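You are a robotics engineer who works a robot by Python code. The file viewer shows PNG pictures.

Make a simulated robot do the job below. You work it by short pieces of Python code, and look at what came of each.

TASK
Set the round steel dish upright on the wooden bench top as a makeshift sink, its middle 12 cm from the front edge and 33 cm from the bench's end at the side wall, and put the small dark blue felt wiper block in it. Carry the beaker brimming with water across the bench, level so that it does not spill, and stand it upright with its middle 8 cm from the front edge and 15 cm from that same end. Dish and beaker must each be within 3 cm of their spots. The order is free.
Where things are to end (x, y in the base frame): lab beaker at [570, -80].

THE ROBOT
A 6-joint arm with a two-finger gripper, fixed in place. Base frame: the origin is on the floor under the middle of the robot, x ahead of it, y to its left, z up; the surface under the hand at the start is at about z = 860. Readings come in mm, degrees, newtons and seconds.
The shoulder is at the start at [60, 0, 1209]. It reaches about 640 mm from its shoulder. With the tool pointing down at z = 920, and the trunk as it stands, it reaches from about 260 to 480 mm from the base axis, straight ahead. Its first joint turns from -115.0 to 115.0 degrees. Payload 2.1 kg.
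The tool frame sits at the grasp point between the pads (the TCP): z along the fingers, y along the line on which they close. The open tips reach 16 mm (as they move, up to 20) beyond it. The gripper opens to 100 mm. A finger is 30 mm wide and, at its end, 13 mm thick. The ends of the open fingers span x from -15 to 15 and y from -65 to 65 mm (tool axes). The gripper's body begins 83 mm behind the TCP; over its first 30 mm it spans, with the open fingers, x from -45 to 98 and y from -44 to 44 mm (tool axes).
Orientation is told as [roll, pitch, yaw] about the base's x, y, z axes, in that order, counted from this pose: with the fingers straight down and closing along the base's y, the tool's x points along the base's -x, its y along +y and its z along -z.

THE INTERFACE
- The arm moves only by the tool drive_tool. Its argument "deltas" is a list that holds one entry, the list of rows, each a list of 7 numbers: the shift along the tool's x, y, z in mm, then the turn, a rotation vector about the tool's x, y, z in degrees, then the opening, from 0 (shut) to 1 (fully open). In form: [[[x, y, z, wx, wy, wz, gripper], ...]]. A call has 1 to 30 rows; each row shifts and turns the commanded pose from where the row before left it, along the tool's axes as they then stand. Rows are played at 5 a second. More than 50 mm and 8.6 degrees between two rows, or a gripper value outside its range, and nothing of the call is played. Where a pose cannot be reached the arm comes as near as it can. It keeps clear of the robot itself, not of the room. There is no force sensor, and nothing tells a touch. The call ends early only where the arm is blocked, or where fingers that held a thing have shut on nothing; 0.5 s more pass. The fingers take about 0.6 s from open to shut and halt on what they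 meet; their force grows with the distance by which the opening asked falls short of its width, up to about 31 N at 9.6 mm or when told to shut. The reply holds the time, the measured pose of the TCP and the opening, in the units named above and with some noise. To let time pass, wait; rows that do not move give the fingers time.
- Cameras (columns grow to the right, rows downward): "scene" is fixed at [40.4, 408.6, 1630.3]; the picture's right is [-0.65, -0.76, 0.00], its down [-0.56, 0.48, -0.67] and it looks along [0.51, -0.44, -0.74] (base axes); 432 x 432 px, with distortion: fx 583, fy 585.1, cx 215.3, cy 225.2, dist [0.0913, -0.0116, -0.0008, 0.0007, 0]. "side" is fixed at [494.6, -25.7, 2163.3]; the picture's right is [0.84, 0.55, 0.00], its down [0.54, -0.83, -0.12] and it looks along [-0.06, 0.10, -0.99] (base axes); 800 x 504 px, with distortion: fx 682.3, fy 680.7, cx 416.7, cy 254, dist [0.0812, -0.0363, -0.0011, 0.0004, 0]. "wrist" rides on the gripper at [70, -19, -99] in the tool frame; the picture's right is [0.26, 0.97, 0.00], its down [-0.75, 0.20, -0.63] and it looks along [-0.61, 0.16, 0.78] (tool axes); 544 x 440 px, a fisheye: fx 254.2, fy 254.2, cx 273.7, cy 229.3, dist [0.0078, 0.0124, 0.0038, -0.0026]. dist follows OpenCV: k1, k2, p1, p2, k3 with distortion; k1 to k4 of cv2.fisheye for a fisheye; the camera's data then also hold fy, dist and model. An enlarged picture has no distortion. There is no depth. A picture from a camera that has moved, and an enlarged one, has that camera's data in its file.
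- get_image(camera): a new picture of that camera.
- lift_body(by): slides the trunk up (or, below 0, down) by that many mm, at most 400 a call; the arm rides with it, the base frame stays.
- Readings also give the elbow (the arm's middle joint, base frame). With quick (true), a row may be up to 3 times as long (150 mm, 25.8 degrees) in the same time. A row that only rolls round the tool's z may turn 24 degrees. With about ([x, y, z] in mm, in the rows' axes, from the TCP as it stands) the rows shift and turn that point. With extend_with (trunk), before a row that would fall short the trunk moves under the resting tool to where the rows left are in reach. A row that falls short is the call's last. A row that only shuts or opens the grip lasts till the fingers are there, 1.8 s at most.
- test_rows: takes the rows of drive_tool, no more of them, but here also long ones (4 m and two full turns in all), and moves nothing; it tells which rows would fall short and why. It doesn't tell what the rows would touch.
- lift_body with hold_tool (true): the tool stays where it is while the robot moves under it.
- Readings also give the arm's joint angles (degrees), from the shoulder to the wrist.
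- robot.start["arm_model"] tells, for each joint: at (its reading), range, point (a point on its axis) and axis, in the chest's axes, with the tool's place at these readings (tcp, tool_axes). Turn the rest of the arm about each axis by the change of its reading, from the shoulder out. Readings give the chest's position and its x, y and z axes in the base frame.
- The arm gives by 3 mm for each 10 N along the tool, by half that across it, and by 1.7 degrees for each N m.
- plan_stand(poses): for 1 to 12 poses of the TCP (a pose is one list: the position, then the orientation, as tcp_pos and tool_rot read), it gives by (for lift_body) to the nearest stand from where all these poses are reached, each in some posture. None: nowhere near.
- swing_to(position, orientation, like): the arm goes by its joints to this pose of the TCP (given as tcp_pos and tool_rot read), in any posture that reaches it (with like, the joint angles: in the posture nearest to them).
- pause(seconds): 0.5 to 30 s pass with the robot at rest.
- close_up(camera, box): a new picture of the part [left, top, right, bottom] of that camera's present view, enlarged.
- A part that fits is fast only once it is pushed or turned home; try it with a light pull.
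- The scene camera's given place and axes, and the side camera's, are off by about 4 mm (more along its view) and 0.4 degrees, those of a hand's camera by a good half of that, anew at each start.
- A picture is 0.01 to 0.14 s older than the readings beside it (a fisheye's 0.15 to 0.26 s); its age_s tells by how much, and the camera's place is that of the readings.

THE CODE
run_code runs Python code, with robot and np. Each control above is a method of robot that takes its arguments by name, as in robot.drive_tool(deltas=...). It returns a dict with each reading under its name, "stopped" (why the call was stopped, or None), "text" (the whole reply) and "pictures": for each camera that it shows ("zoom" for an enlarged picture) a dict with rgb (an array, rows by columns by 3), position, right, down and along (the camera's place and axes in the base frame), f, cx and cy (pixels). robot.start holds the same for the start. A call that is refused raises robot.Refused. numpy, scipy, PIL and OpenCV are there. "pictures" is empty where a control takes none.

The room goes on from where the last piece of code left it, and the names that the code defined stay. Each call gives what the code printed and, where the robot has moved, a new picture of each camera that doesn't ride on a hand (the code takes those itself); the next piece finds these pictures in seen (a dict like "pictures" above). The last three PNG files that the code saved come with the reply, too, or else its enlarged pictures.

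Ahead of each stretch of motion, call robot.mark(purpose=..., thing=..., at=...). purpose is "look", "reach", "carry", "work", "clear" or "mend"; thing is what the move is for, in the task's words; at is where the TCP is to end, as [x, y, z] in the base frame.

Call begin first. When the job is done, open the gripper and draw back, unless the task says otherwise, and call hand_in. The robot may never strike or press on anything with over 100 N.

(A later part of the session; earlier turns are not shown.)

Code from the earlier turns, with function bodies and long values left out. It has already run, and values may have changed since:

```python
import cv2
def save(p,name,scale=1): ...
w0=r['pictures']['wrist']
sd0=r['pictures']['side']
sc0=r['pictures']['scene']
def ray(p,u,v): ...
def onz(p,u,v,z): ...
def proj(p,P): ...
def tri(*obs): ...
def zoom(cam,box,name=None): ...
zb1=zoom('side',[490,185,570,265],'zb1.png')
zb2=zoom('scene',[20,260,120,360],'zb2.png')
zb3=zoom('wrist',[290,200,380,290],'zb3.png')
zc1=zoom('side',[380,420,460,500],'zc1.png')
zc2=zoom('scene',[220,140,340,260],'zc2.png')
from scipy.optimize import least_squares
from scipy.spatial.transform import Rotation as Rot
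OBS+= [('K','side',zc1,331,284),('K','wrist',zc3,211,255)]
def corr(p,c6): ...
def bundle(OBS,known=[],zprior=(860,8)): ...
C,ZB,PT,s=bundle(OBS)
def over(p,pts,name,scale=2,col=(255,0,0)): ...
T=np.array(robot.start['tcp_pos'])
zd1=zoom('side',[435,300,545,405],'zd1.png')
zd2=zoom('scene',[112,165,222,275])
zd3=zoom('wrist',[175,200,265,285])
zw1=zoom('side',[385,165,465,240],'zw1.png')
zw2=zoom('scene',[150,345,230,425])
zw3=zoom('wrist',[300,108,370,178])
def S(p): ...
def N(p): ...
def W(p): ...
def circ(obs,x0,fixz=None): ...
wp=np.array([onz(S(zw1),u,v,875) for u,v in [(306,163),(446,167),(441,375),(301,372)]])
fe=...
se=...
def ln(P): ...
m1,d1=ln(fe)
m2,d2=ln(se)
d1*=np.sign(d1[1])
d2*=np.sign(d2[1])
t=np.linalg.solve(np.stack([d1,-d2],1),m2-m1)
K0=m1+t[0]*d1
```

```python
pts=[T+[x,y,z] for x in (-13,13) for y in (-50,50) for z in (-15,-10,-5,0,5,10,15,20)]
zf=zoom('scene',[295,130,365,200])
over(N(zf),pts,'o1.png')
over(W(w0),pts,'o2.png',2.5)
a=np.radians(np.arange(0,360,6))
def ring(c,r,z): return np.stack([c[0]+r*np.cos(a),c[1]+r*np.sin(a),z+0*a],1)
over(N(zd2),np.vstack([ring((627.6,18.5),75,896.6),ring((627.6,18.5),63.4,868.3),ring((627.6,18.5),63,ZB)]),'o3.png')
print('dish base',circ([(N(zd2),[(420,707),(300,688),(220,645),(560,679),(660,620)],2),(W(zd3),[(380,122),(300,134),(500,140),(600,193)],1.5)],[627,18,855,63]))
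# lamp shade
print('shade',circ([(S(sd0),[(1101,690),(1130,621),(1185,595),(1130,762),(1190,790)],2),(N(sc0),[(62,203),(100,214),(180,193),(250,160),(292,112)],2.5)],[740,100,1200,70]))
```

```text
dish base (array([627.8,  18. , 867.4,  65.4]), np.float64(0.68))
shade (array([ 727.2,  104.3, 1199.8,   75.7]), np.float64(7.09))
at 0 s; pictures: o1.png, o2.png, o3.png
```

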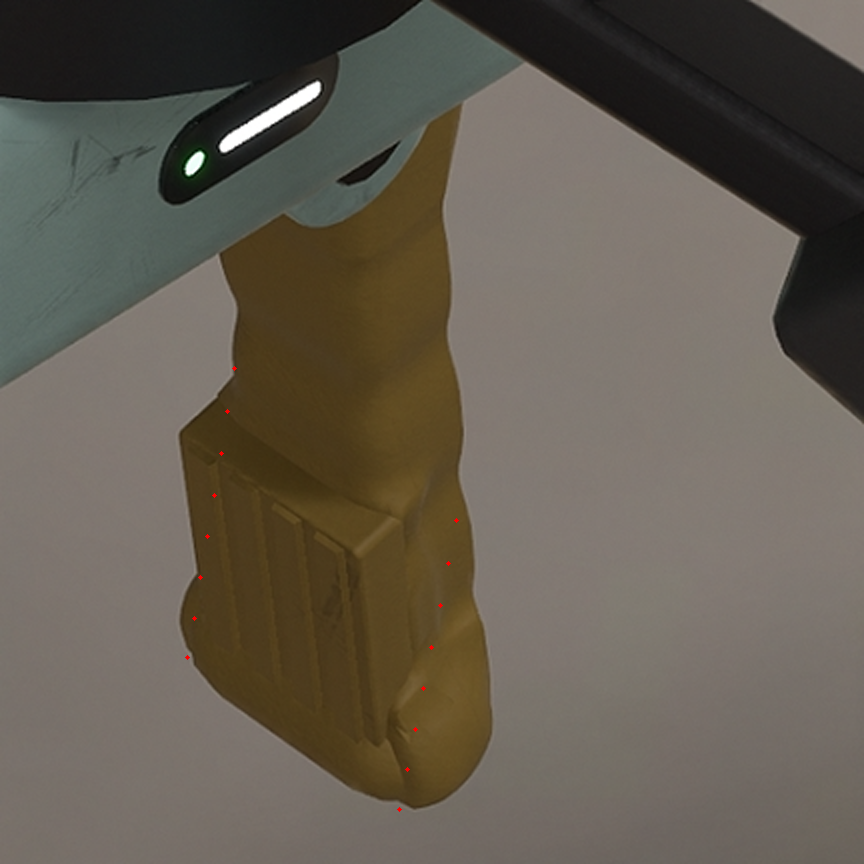

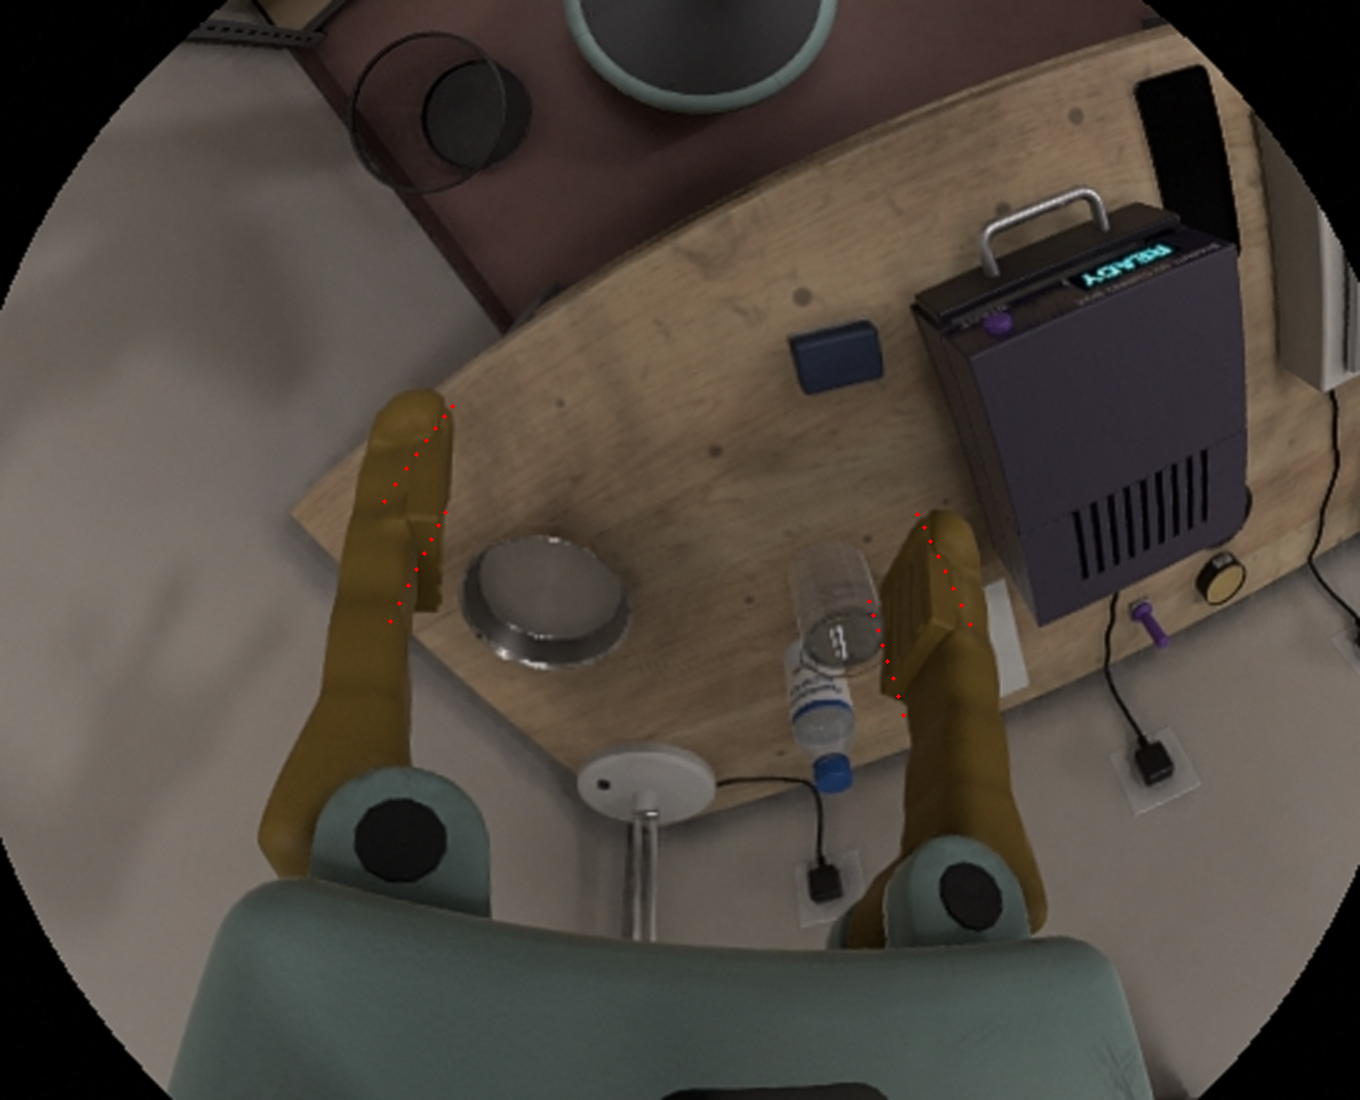

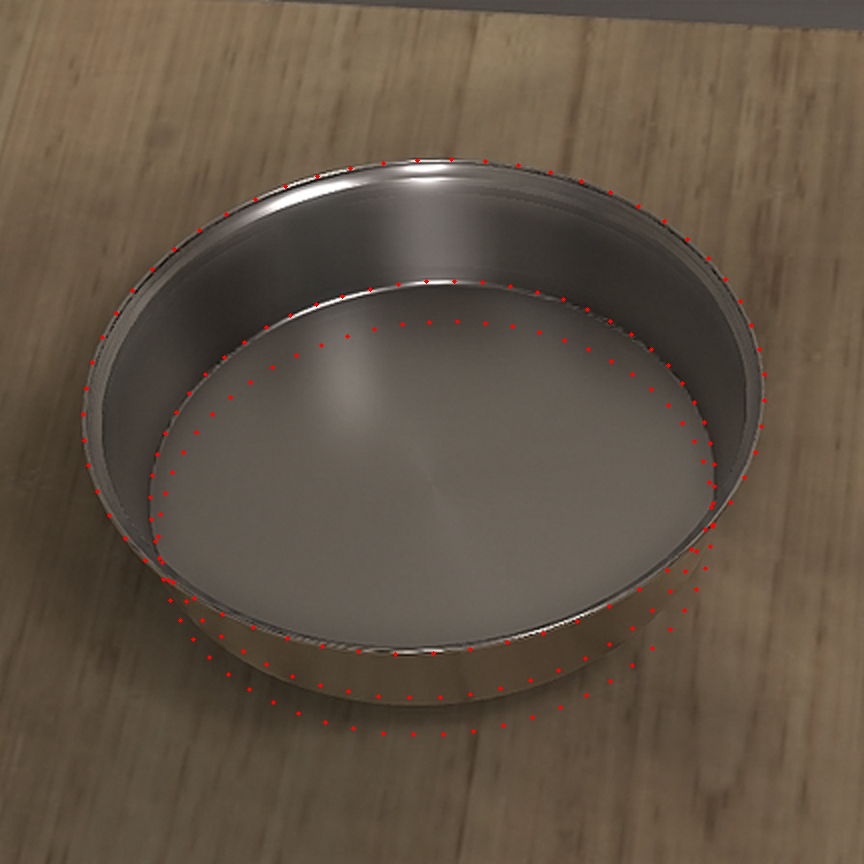

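```python
zf1=zoom('wrist',[90,140,230,380],'zf1.png')
R0=np.diag([-1.,1,-1])
def Rof(rpy): return Rot.from_euler('xyz',rpy,degrees=True).as_matrix()@R0
def rpy(R): return Rot.from_matrix(R@R0).as_euler('xyz',degrees=True)
def Rz(a): return Rot.from_euler('z',a,degrees=True).as_matrix()
def Ry(a): return Rot.from_euler('y',a,degrees=True).as_matrix()
AM=robot.start['arm_model']
JI=[0,1,3,4,5,6]
def fk(q):
    P=np.array(AM['tcp']);R=np.array(AM['tool_axes']).T
    for j,qq in list(zip(JI,q))[::-1]:
        Rj=Rot.from_rotvec(np.array(AM['axis'][j])*np.radians(qq-AM['at'][j])).as_matrix();p=np.array(AM['point'][j])
        P=p+Rj@(P-p);R=Rj@R
    return P,R
def ik(P,R,zc=1208.8,q0=None):
    q0=np.array([AM['at'][j] for j in JI]) if q0 is None else q0
    def res(q):
        p,r=fk(q);return np.r_[p+[0,0,zc]-P,200*Rot.from_matrix(r@R.T).as_rotvec()]
    lo=[AM['range'][j][0] for j in JI];hi=[AM['range'][j][1] for j in JI];lo[2]=17
    s=least_squares(res,q0,bounds=(lo,hi));return s.x.round(1),round(float(np.linalg.norm(s.fun)),1)
Rd=Rz(1.9)@Ry(-30)@Rz(90)@R0
Rd2=Rz(10.8)@Ry(-30)@Rz(90)@R0
Rw=Rz(121.9)@Ry(-10)@R0
Rw2=Rz(30)@Ry(-10)@R0
Rb=Rz(26.8)@Ry(-52)@R0
Rb2=Rz(-8.7)@Ry(-52)@R0
poses=[([552,16,892],Rd),([394,64,892],Rd2),([369,180,880],Rw),([468,78,893],Rw2),([557,251,925],Rb),([557,251,995],Rb),([568,-78,925],Rb2)]
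for P,R in poses: print(P,rpy(R),ik(np.array(P),R))
print(robot.plan_stand(poses=[list(map(float,list(P)+list(rpy(R)))) for P,R in poses])['text'])
```

```text
[552, 16, 892] [-30.   -0.   91.9] (array([ -1.9,  82.8,  53.1,   0. ,  14.1, -90. ]), 0.0)
[394, 64, 892] [-30.    0.  100.8] (array([-10.9,  62. , 120. ,   0.1, -31.9, -90. ]), 0.0)
[369, 180, 880] [  0.  -10.  121.9] (array([ -24.2,   73.5,   70.5,   16. ,   38.5, -110.5]), 0.0)
[468, 78, 893] [  0. -10.  30.] (array([ -9. ,  75.3,  61.1,   6.3,  34.4, -26. ]), 0.0)
[557, 251, 925] [  0.  -52.   26.8] (array([-26.8,  89.6,  44.8,   0.1,  -6.5,  -0.1]), 0.0)
[557, 251, 995] [  0.  -52.   26.8] (array([-26.8,  72. ,  61.7,   0.2,  -5.7,  -0.2]), 0.0)
[568, -78, 925] [  0.  -52.   -8.7] (array([  8.7,  78. ,  74.1,  -0. , -24.2,   0. ]), 0.0)
by: -100.0
at 0 s; pictures: scene, side, zf1.png
```

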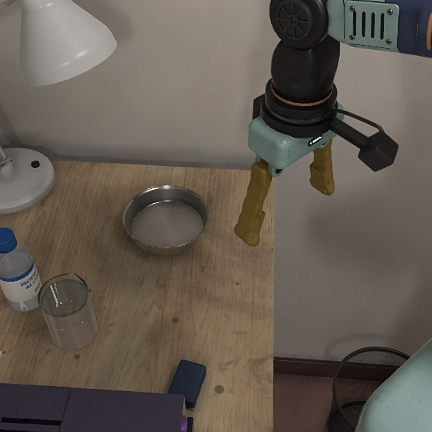

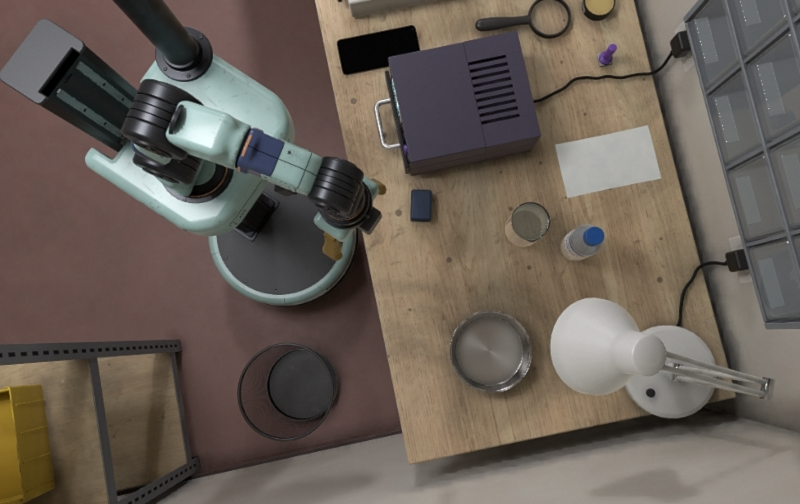

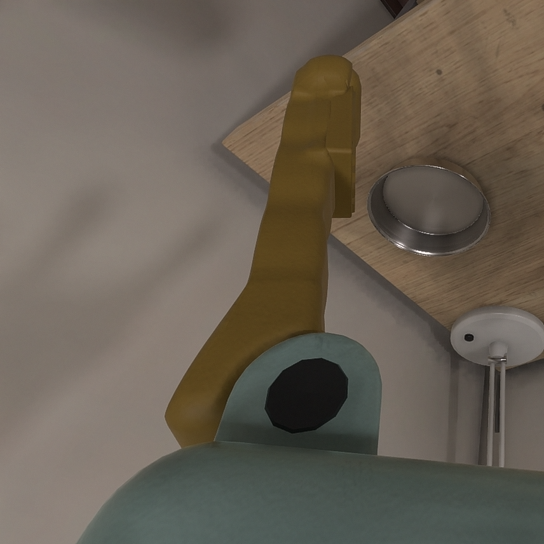

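```python
for z in (950,1050,1100):
    for uv in [(588,265),(570,215),(470,430),(420,470)]:
        P=onz(S(sd0),uv[0]/2,uv[1]/2,z); print(P,'to bench edge',round(float((K0-P[:2])@d2),1))
def radial(P): return np.degrees(np.arctan2(P[1],P[0]-60))
for dz in (-50,-100,-150,-200):
    print('trunk',dz)
    for P,R in poses[:4]: print('   ',P,ik(np.array(P),R,1208.8+dz))
    for th in (45,50,55,60):
        print('  th',th,[ (ik(np.array(P),Rz(radial(P))@Ry(-th)@R0,1208.8+dz)[0][[2,4]]) for P in ([557,251,925],[557,251,995],[562,0,995],[568,-78,995],[568,-78,925])])
```

```text
[109.7 152.8 950. ] to bench edge 80.6
[ 69.9 182.3 950. ] to bench edge 87.7
[107.6 -30.9 950. ] to bench edge 212.1
[ 91.5 -84.9 950. ] to bench edge 261.7
[ 141.5  138.  1050. ] to bench edge 68.6
[ 104.9  165.1 1050. ] to bench edge 75.2
[ 139.5  -30.5 1050. ] to bench edge 189.3
[ 124.8  -80.1 1050. ] to bench edge 234.8
[ 157.3  130.6 1100. ] to bench edge 62.6
[ 122.4  156.5 1100. ] to bench edge 68.9
[ 155.5  -30.3 1100. ] to bench edge 177.9
[ 141.4  -77.7 1100. ] to bench edge 221.4
trunk -50
    [552, 16, 892] (array([ -1.9,  71.2,  62.9,   0. ,  16. , -90. ]), 0.0)
    [394, 64, 892] (array([-10.9,  48.5, 126.7,   0.1, -25.3, -90. ]), 0.0)
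    [369, 180, 880] (array([ -24.2,   62.9,   77. ,   14.8,   42.4, -108.9]), 0.0)
    [468, 78, 893] (array([ -9. ,  65. ,  67.5,   5.8,  38.3, -25.3]), 0.0)
  th 45 [array([47.3,  9.4]), array([54.1, 15.7]), array([86.8, -1.7]), array([81. ,  1.4]), array([76.7, -7.3])]
  th 50 [array([55.9, -2.5]), array([63.4,  3.7]), array([ 92.4, -12.1]), array([87. , -9.1]), array([ 81.5, -17.5])]
  th 55 [array([ 61.5, -13. ]), array([70. , -7.2]), array([ 96.8, -22.3]), array([ 91.7, -19.3]), array([ 84.9, -27.2])]
  th 60 [array([ 64.9, -22.5]), array([ 74.8, -17.3]), array([100.1, -32.2]), array([ 95.2, -29.2]), array([ 87. , -36.3])]
trunk -100
    [552, 16, 892] (array([ -1.9,  61.7,  67.2,   0. ,  21.1, -90. ]), 0.0)
    [394, 64, 892] (array([-10.9,  35.2, 130.3,   0.2, -15.4, -90.1]), 0.0)
    [369, 180, 880] (array([ -24.2,   53.8,   79.7,   13.2,   48.6, -106.7]), 0.0)
    [468, 78, 893] (array([ -9. ,  56.6,  69.4,   5.1,  44.7, -24.4]), 0.0)
  th 45 [array([53.4, 13.2]), array([52.3, 23.7]), array([85.7,  7.1]), array([79.8, 10. ]), array([80.5, -1.5])]
  th 50 [array([62.3,  1.4]), array([63.2, 11.2]), array([92.2, -3.5]), array([86.8, -0.8]), array([ 86.1, -12. ])]
  th 55 [array([68.5, -9.4]), array([71. , -0.1]), array([ 97.6, -13.9]), array([ 92.5, -11.2]), array([ 90.4, -22. ])]
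  th 60 [array([ 72.9, -19.4]), array([ 76.9, -10.7]), array([101.9, -24.1]), array([ 97. , -21.4]), array([ 93.5, -31.7])]
trunk -150
    [552, 16, 892] (array([ -1.9,  54.2,  67.3,  -0. ,  28.5, -90. ]), 0.0)
    [394, 64, 892] (array([-10.9,  22.7, 130.3,   1.3,  -3.1, -91.2]), 0.0)
    [369, 180, 880] (array([ -24.2,   46.3,   78.8,   11.8,   56.8, -104.4]), 0.0)
    [468, 78, 893] (array([ -9. ,  50.1,  67.3,   4.4,  53.3, -23.4]), 0.0)
  th 45 [array([53.7, 20.2]), array([44.3, 34.8]), array([81.1, 17.6]), array([75. , 20.3]), array([80.7,  6.4])]
  th 50 [array([63.8,  7.9]), array([58.4, 20.9]), array([88.7,  6.8]), array([83.2,  9.2]), array([87.3, -4.3])]
  th 55 [array([71.1, -3.2]), array([68.,  9.]), array([95.2, -3.8]), array([90.1, -1.5]), array([ 92.6, -14.7])]
  th 60 [array([ 76.5, -13.6]), array([75.3, -2.1]), array([100.5, -14.2]), array([ 95.7, -11.9]), array([ 96.7, -24.8])]
trunk -200
    [552, 16, 892] (array([ -1.9,  48.8,  63.2,  -0. ,  38. , -90. ]), 0.0)
    [394, 64, 892] (array([-10.9,  12.3, 127. ,  -0.4,  10.7, -89.5]), 0.0)
    [369, 180, 880] (array([ -24.2,   40.8,   74.2,   10.8,   66.7, -102.1]), 0.0)
    [468, 78, 893] (array([ -9. ,  46. ,  60.8,   4. ,  63.9, -22.5]), 0.0)
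  th 45 [array([48.5, 29.9]), array([17. , 55.4]), array([72.5, 29.5]), array([65.8, 32.3]), array([77.4, 16. ])]
  th 50 [array([60.9, 16.7]), array([47.4, 33.6]), array([81.7, 18.3]), array([75.9, 20.7]), array([85.1,  5.1])]
  th 55 [array([69.7,  5.1]), array([60.5, 20.1]), array([89.4,  7.5]), array([84.2,  9.7]), array([91.5, -5.5])]
  th 60 [array([76.4, -5.7]), array([69.9,  8.3]), array([96., -3.]), array([91., -1.]), array([ 96.6, -15.9])]
at 0 s; pictures: none, as the robot has not moved
```

```python
def slerp(A,B,t): return A@Rot.from_rotvec(t*Rot.from_matrix(A.T@B).as_rotvec()).as_matrix()
def bez(c,t):
    c=list(c)
    while len(c)>1: c=[((1-t)*np.array(a[0],float)+t*np.array(b[0],float),slerp(a[1],b[1],t),(1-t)*a[2]+t*b[2]) for a,b in zip(c,c[1:])]
    return c[0]
def ease(t): return .5-.5*np.cos(np.pi*t)
def mj(t): return t**3*(10-15*t+6*t*t)
def curve(ctrl,n,prof=ease,start=None):
    c=[CMD if start is None else start]+ctrl
    ts=np.linspace(0,1,201);ps=[bez(c,t) for t in ts]
    L=np.r_[0,np.cumsum([np.hypot(np.linalg.norm(b[0]-a[0]),200*Rot.from_matrix(a[1].T@b[1]).magnitude())+1e-6 for a,b in zip(ps,ps[1:])])]
    return [bez(c,np.interp(prof(i/n)*L[-1],L,ts)) for i in range(1,n+1)]
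def torows(path,start=None):
    P,R,g=CMD if start is None else start;rows=[]
    for p,r,g in path:
        rows.append([float(x) for x in np.r_[R.T@(p-P),np.degrees(Rot.from_matrix(R.T@r).as_rotvec()),min(1,max(0,g))]]);P,R=p,r
    return rows
def go(path):
    global CMD,last
    rows=torows(path); A=np.array(rows)
    print('rows',len(rows),'max step',np.linalg.norm(A[:,:3],axis=1).max().round(1),np.linalg.norm(A[:,3:6],axis=1).max().round(1))
    last=robot.drive_tool(deltas=[rows]);CMD=path[-1]
    print(last['text']);print('stopped',last['stopped'],'err',np.array(last['tcp_pos'])-CMD[0],np.degrees(Rot.from_matrix(Rof(last['tool_rot'])@CMD[1].T).as_rotvec()))
    return last
Pd=np.array([552,16,893.]); pre=Pd-Rd[:,2]*55
robot.mark(purpose='reach',thing='round steel dish',at=[float(x) for x in Pd])
r=robot.lift_body(by=-200);print(r['text'])
CMD=(np.array(r['tcp_pos']),Rof(r['tool_rot']),1.)
path=curve([(pre-Rd[:,2]*55,slerp(CMD[1],Rd,.8),.3),(pre,Rd,.3)],20)
t=robot.test_rows(deltas=[torows(path)]);print(t['text'])
A=np.array(torows(path));print(np.linalg.norm(A[:,:3],axis=1),np.linalg.norm(A[:,3:6],axis=1))
```

```text
t: 2.8
tcp_pos: [329.0, 61.3, 988.0]
tool_rot: [0.0, -0.1, 0.0]
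grip_width: 100.1
joint angles: [-12.8, 10.9, 0.0, 90.3, 0.0, 78.8, 12.7]
elbow: [126.8, 15.5, 1218.8]
trunk travel left (down, up): [-644.0, 346.0]
chest position: [0.8, -0.4, 1008.9]
chest axes: [[1.0, 0.0, -0.0001], [0.0, 1.0, -0.0003], [0.0001, 0.0003, 1.0]]
every row is in reach
[ 1.3  4.   6.5  8.9 11.  12.8 14.3 15.5 16.2 16.5 16.4 15.9 15.1 13.9
 12.4 10.8  8.9  6.9  4.4  1.5] [0.6 1.7 2.9 3.9 4.9 5.7 6.4 6.9 7.3 7.5 7.5 7.4 7.  6.5 5.8 4.9 3.9 2.8
 1.7 0.5]
at 3 s; pictures: scene, side
```

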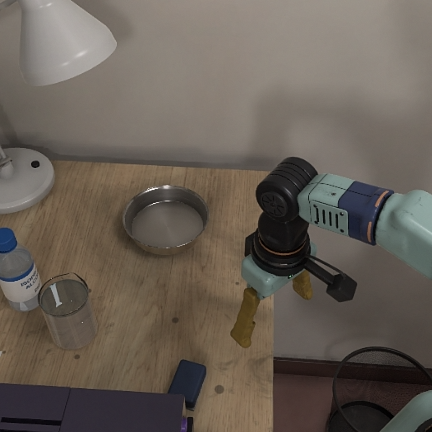

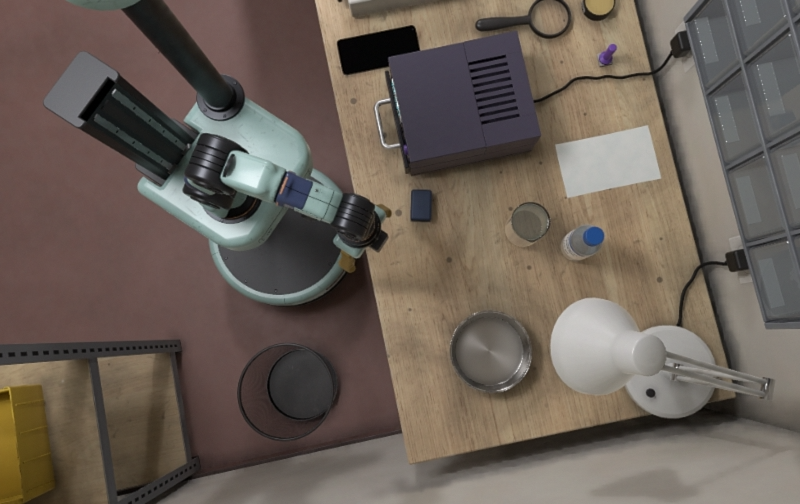

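```python
def knot_obs(wimg,keys):
    out=[];tiles=[]
    for k in keys:
        P=np.r_[PT[k],ZB];u,v=proj(W(wimg),P)[0];h=24
        if not(h<u<544-h and h<v<440-h): continue
        try: z=zoom('wrist',[int(u-h),int(v-h),int(u+h),int(v+h)])
        except robot.Refused as e: print(k,e);continue
        q=proj(W(z),P)[0];x,y=int(round(q[0])),int(round(q[1]))
        t=cv2.getRectSubPix(z['rgb'],(301,301),(x,y)).copy();cv2.circle(t,(150,150),2,(255,0,0),-1);cv2.putText(t,k,(5,20),0,.7,(255,255,0),2)
        tiles.append(t);out.append((k,z,x,y))
    return out,(np.hstack(tiles) if tiles else None)
w1=robot.get_image(camera='wrist')['pictures']['wrist']
ko1,t1=knot_obs(w1,'ABCDE');save(t1,'t1.png')
go(path)
w2=robot.get_image(camera='wrist')['pictures']['wrist']
over(W(w2),np.vstack([ring((627.6,18.5),75,896.6),ring((627.6,18.5),63.4,868.3)]),'w2.png',2)
u,v=proj(N(sc0),CMD[0])[0]
zs2=zoom('scene',[int(u-60),int(v-70),int(u+60),int(v+50)]);save(zs2,'zs2.png',2)
```

```text
rows 20 max step 16.5 7.5
t: 7.1
tcp_pos: [522.9, 14.1, 940.0]
tool_rot: [-29.9, 0.0, 91.9]
grip_width: 31.0
joint angles: [-1.7, 36.4, 0.0, 72.6, 0.2, 41.1, -90.3]
elbow: [216.2, 5.6, 1167.8]
joints allow a turn about the tool's z of: [260.0, -80.0]
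trunk travel left (down, up): [-644.0, 346.0]
chest position: [-0.4, -0.4, 1009.3]
chest axes: [[1.0, 0.0, -0.0002], [0.0, 1.0, -0.0001], [0.0002, 0.0001, 1.0]]
stopped None err [-1.6 -1.  -0.6] [-0.   0.1  0. ]
at 7 s; pictures: scene, side, t1.png, w2.png, zs2.png
```

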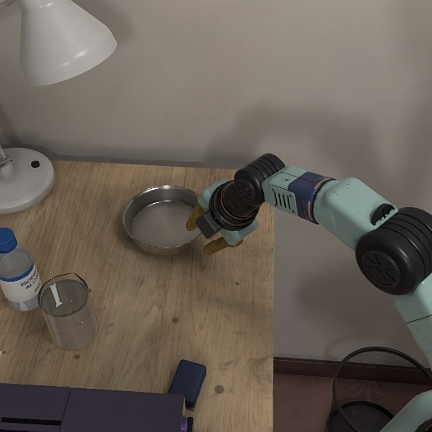

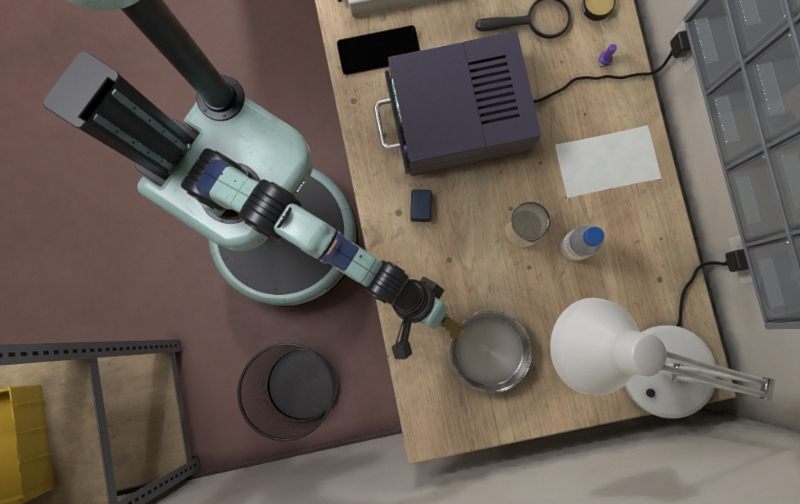

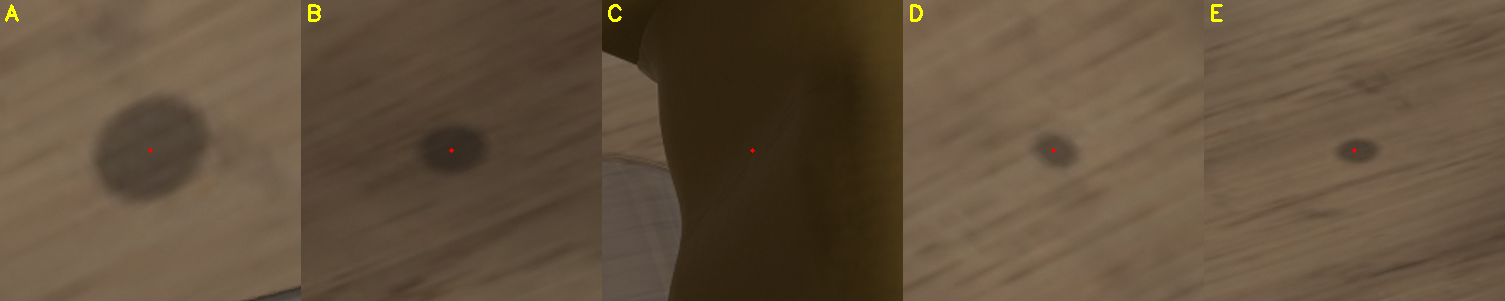

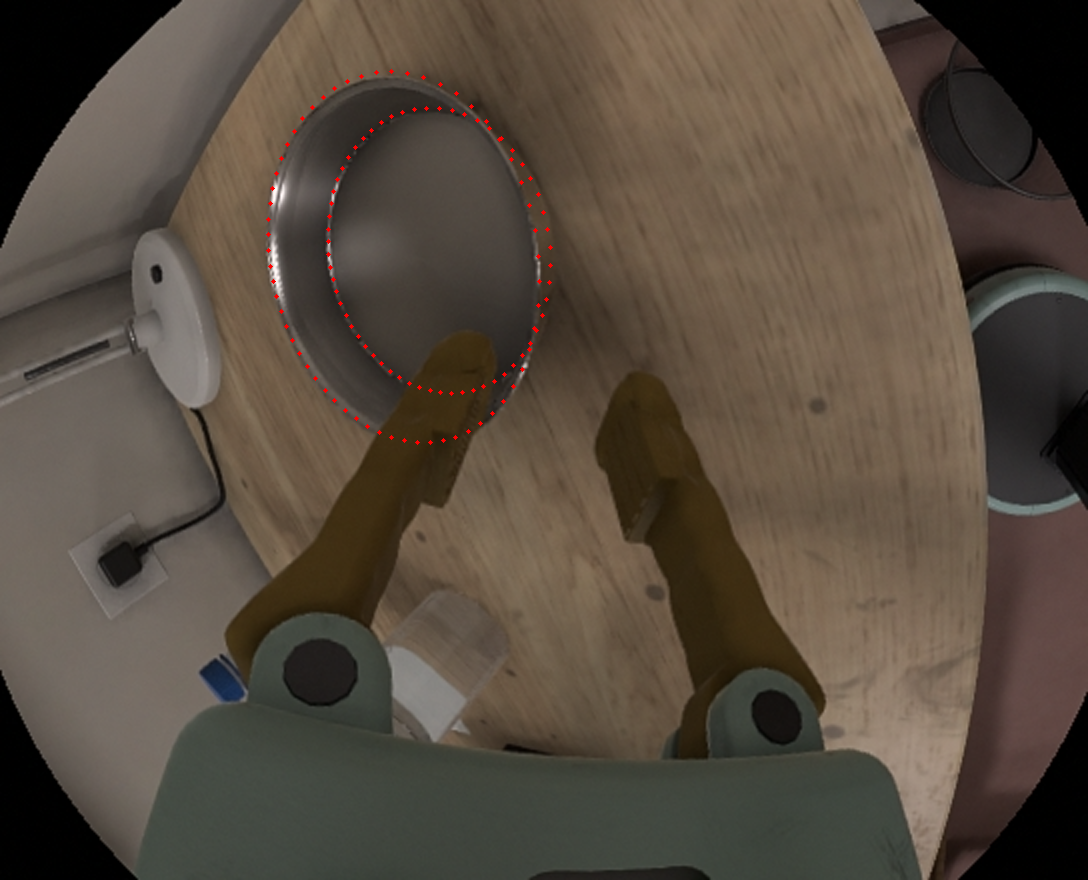

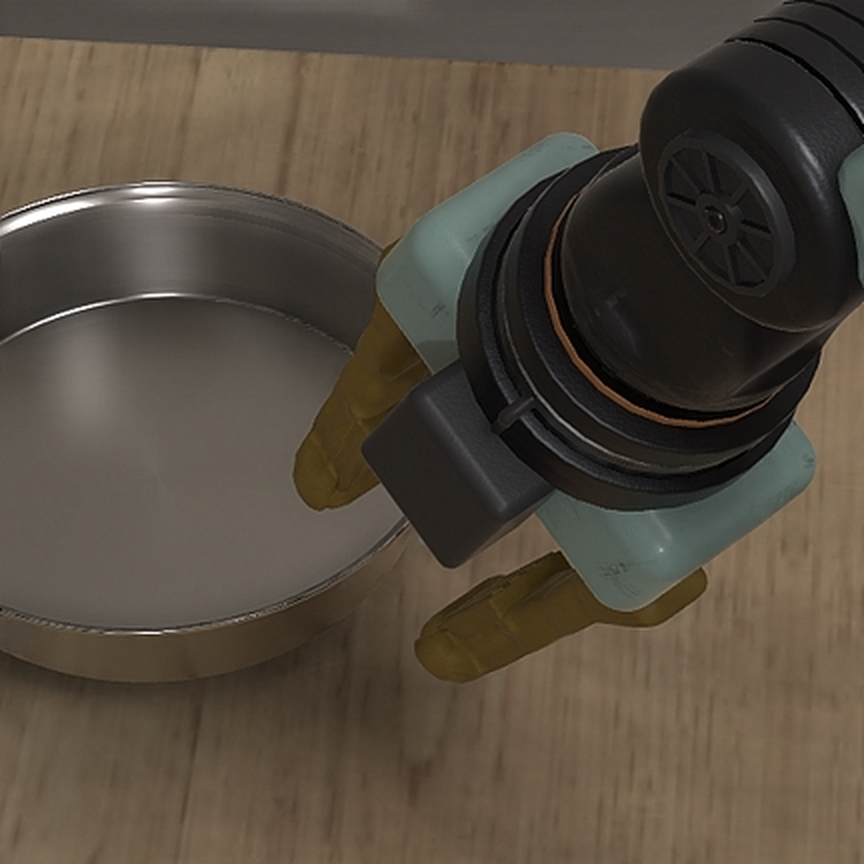

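```python
ko2,t2=knot_obs(w2,'ABCDE');save(t2,'t2.png')
zp=zoom('wrist',[190,150,370,290]);save(zp,'zp.png',2)
zq=zoom('wrist',[110,20,320,230]);save(zq,'zq.png',2)
TP2=np.array(last['tcp_pos']);TR2=Rof(last['tool_rot'])
```

```text
at 7 s; pictures: t2.png, zp.png, zq.png
```

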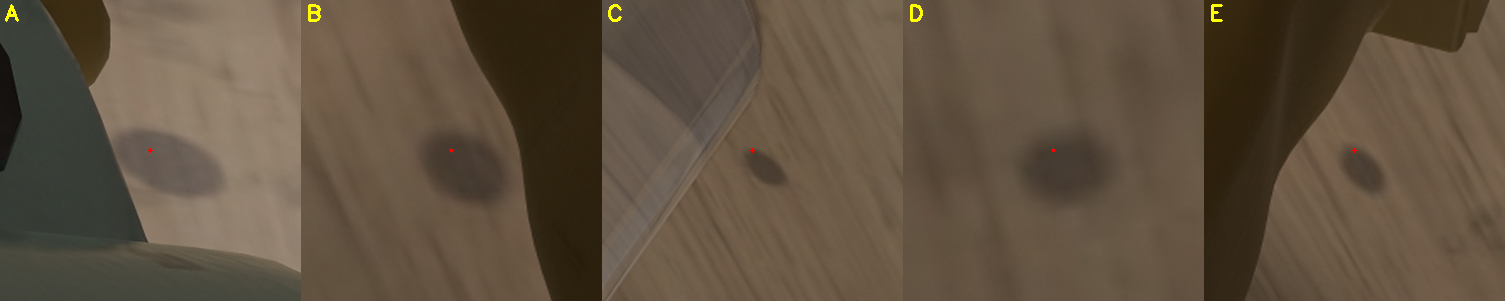

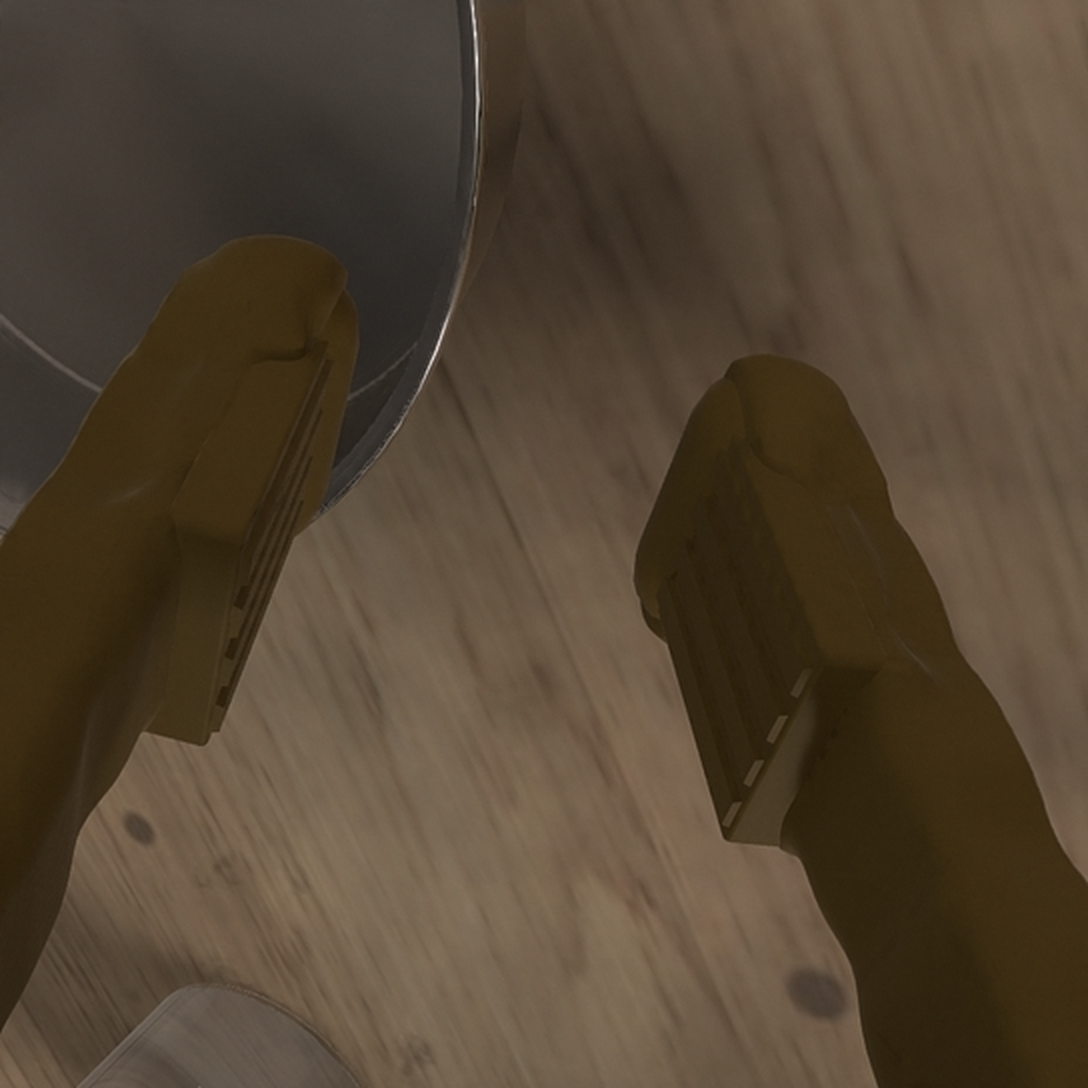

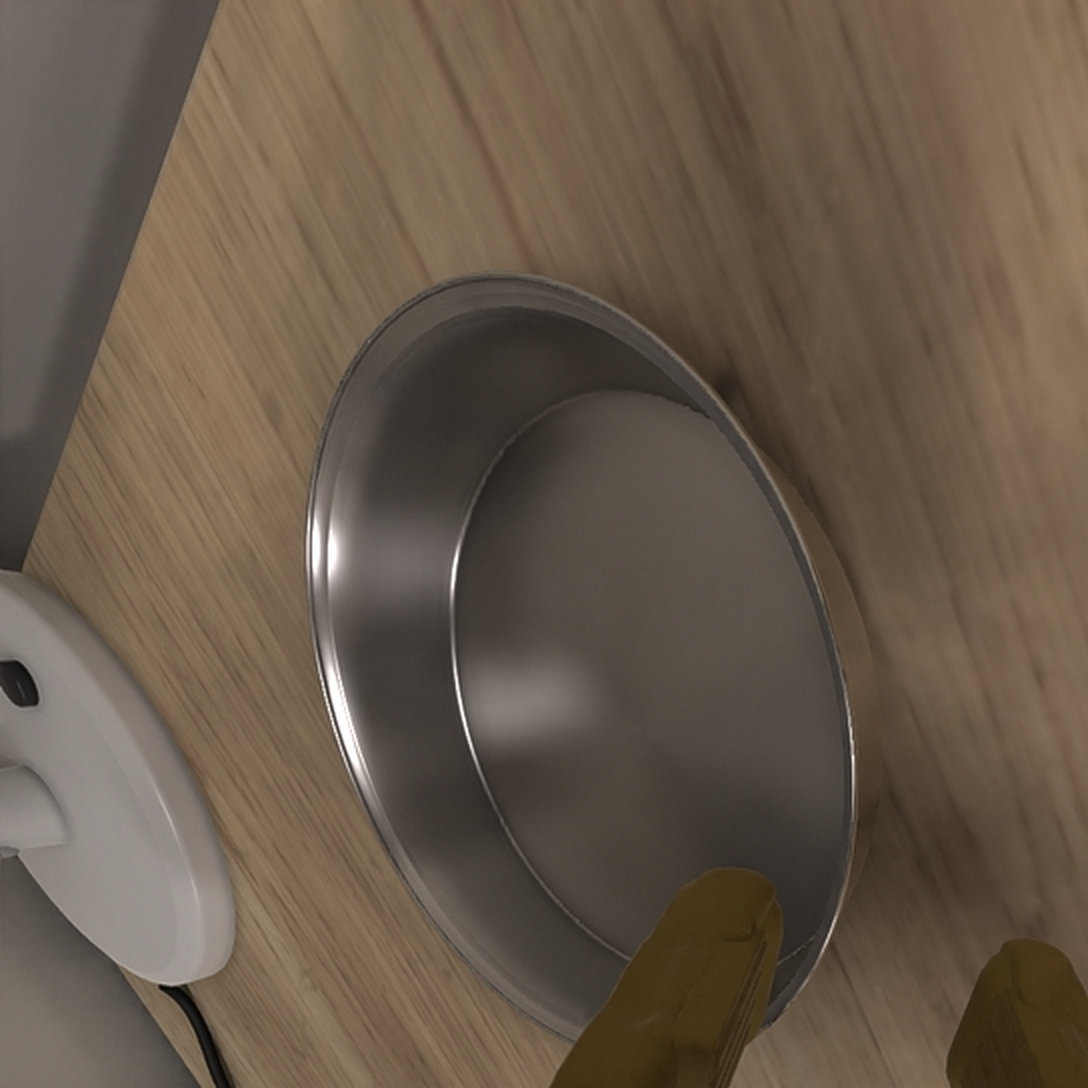

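```python
def addk(ko,cs):
    for i,((k,z,x,y),q) in enumerate(zip(ko,cs)):
        if q: OBS.append((k,'wrist',z,x+q[0]-301*i-150,y+q[1]-150))
addk(ko1,[(151,148),(452,149),None,(1056,151),(1357,150)])
addk(ko2,[(169,163),(464,167),(765,167),(1066,167),(1362,168)])
np.set_printoptions(precision=2)
C,ZB,PT,s=bundle(OBS);print(C,PT,np.abs(s.fun).max())
np.set_printoptions(precision=1)
dishrim=[(S(zd1),[(207,250),(400,49),(600,250),(405,447),(265,109),(544,109),(543,388),(264,388)],1),
 (N(zd2),[(82,420),(430,158),(765,400),(415,657),(200,235),(650,215),(680,557),(165,579)],2),
 (W(zq),[(500,272),(365,340),(304,560),(335,740),(420,917),(560,1034),(857,780),(800,535),(700,378),(600,298),(820,950)],2)]
print('rim',circ(dishrim,[628,18,896,75]))
print('floor',circ([(S(zd1),[(233,245),(397,81),(558,245),(397,409)],1),(N(zd2),[(150,500),(435,282),(716,485),(300,311),(600,318)],2),(W(zq),[(452,610),(620,391),(500,453),(480,770),(580,921),(700,413)],2)],[628,18,868,63]))
print('lip inner',circ([(S(zd1),[(403,61),(589,250),(218,250),(404,435)],1),(N(zd2),[(103,425),(746,405)],2),(W(zq),[(510,308),(420,350),(600,327),(338,550)],2)],[628,18,893,70]))
def tool_on_x(p,u,v,x,TP=TP2,TR=TR2):
    o,d=ray(p,u,v);o=TR.T@(o-TP);d=TR.T@d;return o+d*(x-o[0])/d[0]
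for xx in (11,12,13):
  print(xx,'L',[tool_on_x(W(zp),u/2,v/2,x) for u,v,x in [(243,543,xx),(208,744,-xx),(325,342,xx),(346,272,15),(275,236,15)]])
  print(xx,'R',[tool_on_x(W(zp),u/2,v/2,x) for u,v,x in [(820,660,xx),(724,840,-xx),(745,450,xx),(664,590,-xx),(727,375,15),(770,354,15)]])
print('open',[tool_on_x(W(zf1),u,v,x,T,R0) for u,v,x in [(351,151,12),(351,218,-12),(353,90,12),(306,395,17)]])
print('pivots',[tool_on_x(W(w2),u/2,v/2,x) for x in (15,18,21) for u,v in [(321,672),(777,717)]])
```

```text
cost 12.767033594490975 z 856.0884227591688 +- 1.8839758847219163
{'side': array([-0.16,  0.64,  1.81, -0.08, -0.1 , -0.17]), 'scene': array([ 0.64, -2.35,  3.03,  0.4 , -0.16, -0.31]), 'wrist': array([ 0.3 , -0.6 , -0.71,  0.23,  0.05,  0.12])} {'A': array([336.99, 145.34]), 'B': array([469.34, 122.59]), 'C': array([513.58, 271.23]), 'D': array([459.4 ,   1.41]), 'E': array([604.84, 194.12]), 'F': array([139.98, 282.96]), 'K': array([ 615.31, -237.86])} 1.7028917164887614
rim (array([625.2,  19.1, 898.8,  74.6]), np.float64(2.35))
floor (array([625.3,  18.7, 869.4,  63.1]), np.float64(0.7))
lip inner (array([625.6,  18.8, 894. ,  70.6]), np.float64(0.49))
11 L [array([ 11. , -20.3, -19.6]), array([-11. , -20.1, -17.2]), array([ 11. , -17.4,   9.5]), array([ 15. , -16.9,  14.9]), array([ 15. , -23.4,  18.4])]
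11 R [array([ 11. ,  21.6, -19.4]), array([-11. ,  22.7, -17.4]), array([11. , 19.7,  7.7]), array([-11. ,  20.6,  15.2]), array([15. , 17.2, 12.8]), array([15. , 22.2, 18.8])]
12 L [array([ 12. , -20.2, -20.9]), array([-12. , -20.1, -16.2]), array([ 12. , -17.5,   7.8]), array([ 15. , -16.9,  14.9]), array([ 15. , -23.4,  18.4])]
12 R [array([ 12. ,  20.9, -20.7]), array([-12. ,  23.2, -16.5]), array([12. , 19.1,  6. ]), array([-12. ,  21.1,  16.6]), array([15. , 17.2, 12.8]), array([15. , 22.2, 18.8])]
13 L [array([ 13. , -20.2, -22.2]), array([-13. , -20.1, -15.3]), array([ 13. , -17.5,   6. ]), array([ 15. , -16.9,  14.9]), array([ 15. , -23.4,  18.4])]
13 R [array([ 13. ,  20.2, -22. ]), array([-13. ,  23.7, -15.5]), array([13. , 18.5,  4.2]), array([-13. ,  21.6,  18. ]), array([15. , 17.2, 12.8]), array([15. , 22.2, 18.8])]
open [array([ 12. , -41.3, -20. ]), array([-12. , -42.2, -16.4]), array([ 12. , -48.7,   5.6]), array([ 17. , -29.8, -73.4])]
pivots [array([ 15. , -30. , -72.5]), array([ 15. ,  29.9, -72.6]), array([ 18. , -29.4, -73.8]), array([ 18. ,  27.3, -73.9]), array([ 21. , -28.8, -75.1]), array([ 21. ,  24.7, -75.2])]
at 7 s; pictures: none, as the robot has not moved
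```

```python
CMD=(CMD[0]-[1.3,1.1,.5],CMD[1],CMD[2])
Dc=np.array([625.3,18.9]);ud=np.array([np.cos(np.radians(1.9)),np.sin(np.radians(1.9)),0]);ez=np.array([0,0,1.])
Rd=Rz(1.9)@Ry(-33)@Rz(90)@R0
Pd=np.r_[Dc,878.3]-66.3*ud-13*Rd[:,2];print(Pd)
robot.mark(purpose='reach',thing='round steel dish',at=[float(x) for x in Pd])
path=curve([(Pd+35*(-np.sin(np.radians(17))*ud+np.cos(np.radians(17))*ez),Rd,.19),(Pd,Rd,.18)],9)
go(path+[(Pd,Rd,0.)])
w3=robot.get_image(camera='wrist')['pictures']['wrist']
over(W(w3),np.vstack([ring(Dc,75,898),ring(Dc,63.1,869.4)]),'w3.png',2)
zs3=zoom('scene',[112,160,242,290]);over(N(zs3),np.vstack([ring(Dc,75,898),ring(Dc,63.1,869.4)]),'zs3.png',2)
```

```text
[552.   16.5 889.2]
rows 10 max step 10.4 0.7
t: 9.9
tcp_pos: [552.0, 17.1, 889.2]
tool_rot: [-32.7, 0.2, 91.9]
grip_width: 3.8
joint angles: [-2.1, 46.7, 0.0, 69.8, -0.5, 30.9, -89.6]
elbow: [238.0, 7.3, 1139.5]
joints allow a turn about the tool's z of: [260.0, -80.0]
trunk travel left (down, up): [-644.0, 346.0]
chest position: [-0.2, -0.4, 1009.3]
chest axes: [[1.0, -0.0001, -0.0003], [0.0001, 1.0, 0.0], [0.0003, 0.0, 1.0]]
stopped None err [ 0.   0.6 -0. ] [-0.2  0.3 -0. ]
at 10 s; pictures: scene, side, w3.png, zs3.png
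```

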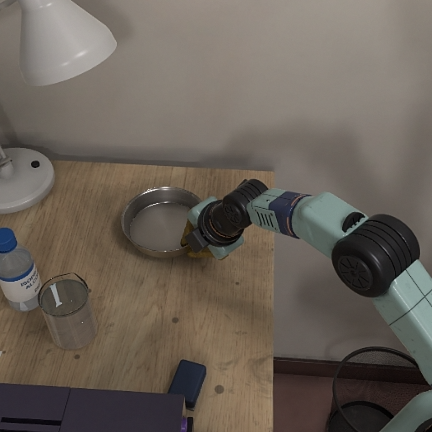

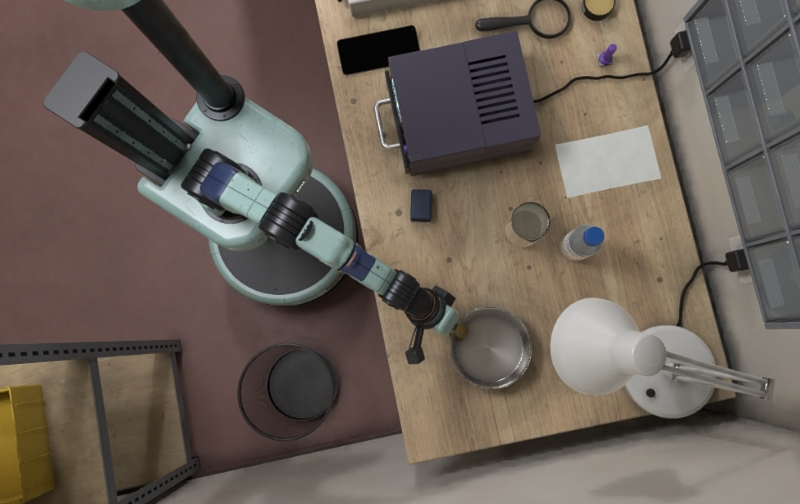

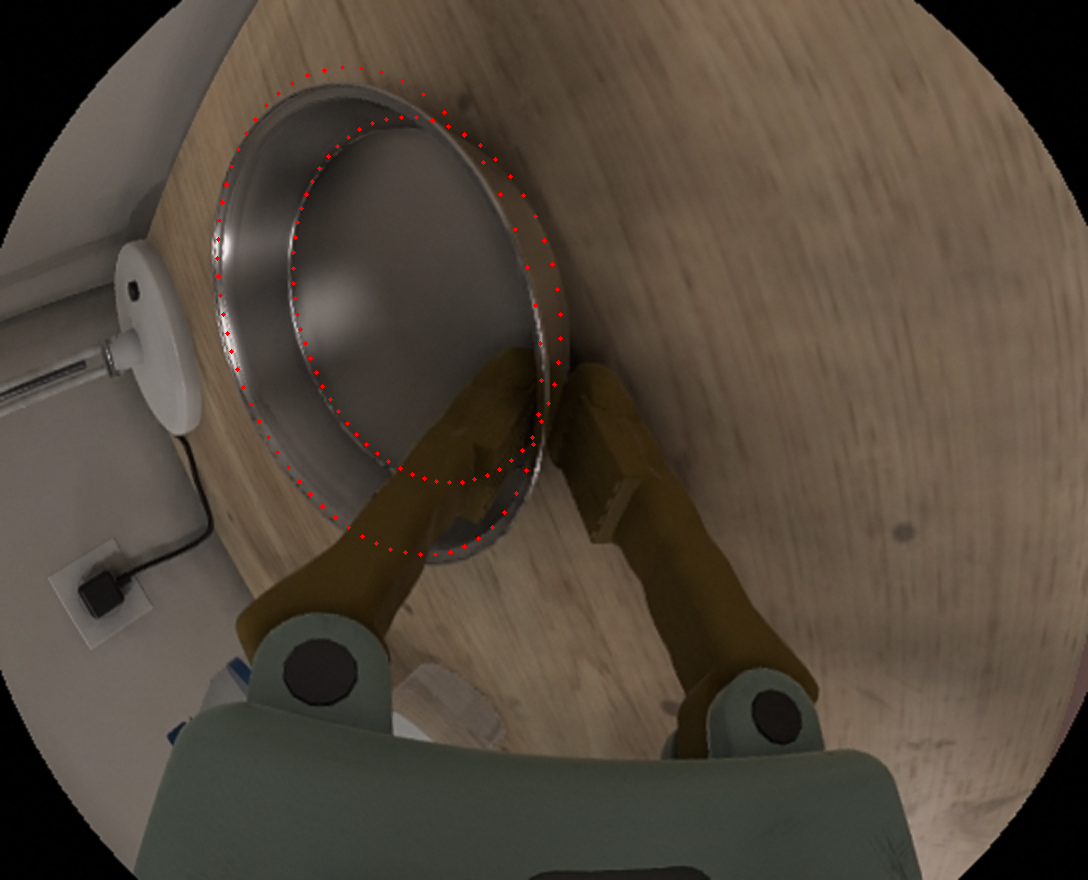

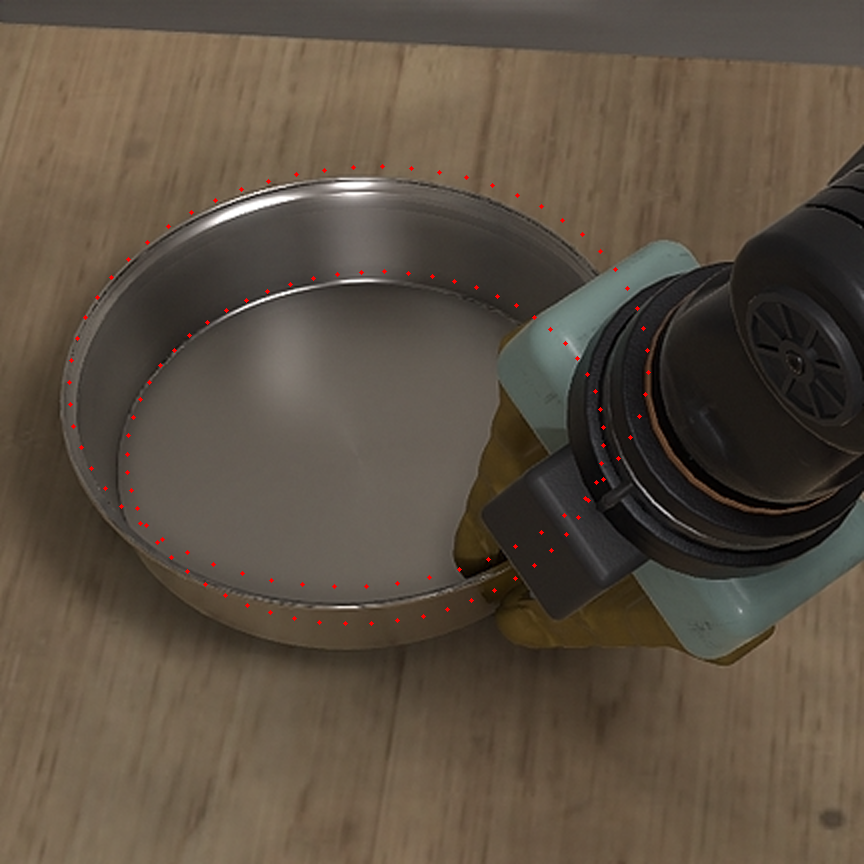

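```python
Rd2=Rz(10.3)@Ry(-33)@Rz(90)@R0
Pd2=np.array([395.5,61.3,Pd[2]])
robot.mark(purpose='carry',thing='round steel dish',at=[float(x) for x in Pd2])
path=curve([(Pd+[0,0,45],Rd,0.),(Pd+[-30,8,42],slerp(Rd,Rd2,.12),0.),(Pd2+[10,-3,45],slerp(Rd,Rd2,.9),0.),(Pd2+[0,0,24],Rd2,0.)],18)
print(robot.test_rows(deltas=[torows(path)])['text'])
go(path)
w4=robot.get_image(camera='wrist')['pictures']['wrist']
Dt=np.array([467,78.5])
rr=np.vstack([ring(Dt,75,898+24),ring(Dt,63.1,869.4+24)])
over(W(w4),rr,'w4.png',2)
u,v=proj(N(sc0),np.r_[Dt,910])[0]
zs4=zoom('scene',[int(u-65),int(v-65),int(u+65),int(v+65)]);over(N(zs4),rr,'zs4.png',2)
u,v=proj(S(sd0),np.r_[Dt,910])[0]
zt4=zoom('side',[int(u-65),int(v-65),int(u+65),int(v+65)]);over(S(zt4),rr,'zt4.png',1.5)
```

```text
every row is in reach
rows 18 max step 16.3 0.8
t: 14.0
tcp_pos: [395.8, 60.2, 911.9]
tool_rot: [-32.8, 0.1, 100.3]
grip_width: 4.3
joint angles: [-10.3, 7.7, 0.0, 128.1, -0.5, 11.3, -89.5]
elbow: [115.8, 12.2, 1219.6]
joints allow a turn about the tool's z of: [260.0, -80.0]
trunk travel left (down, up): [-644.0, 346.0]
chest position: [-0.1, -0.3, 1009.3]
chest axes: [[1.0, 0.0, -0.0004], [0.0, 1.0, -0.0002], [0.0004, 0.0002, 1.0]]
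stopped None err [ 0.3 -1.1 -1.3] [-0.1  0.2 -0. ]
at 14 s; pictures: scene, side, w4.png, zs4.png, zt4.png
```

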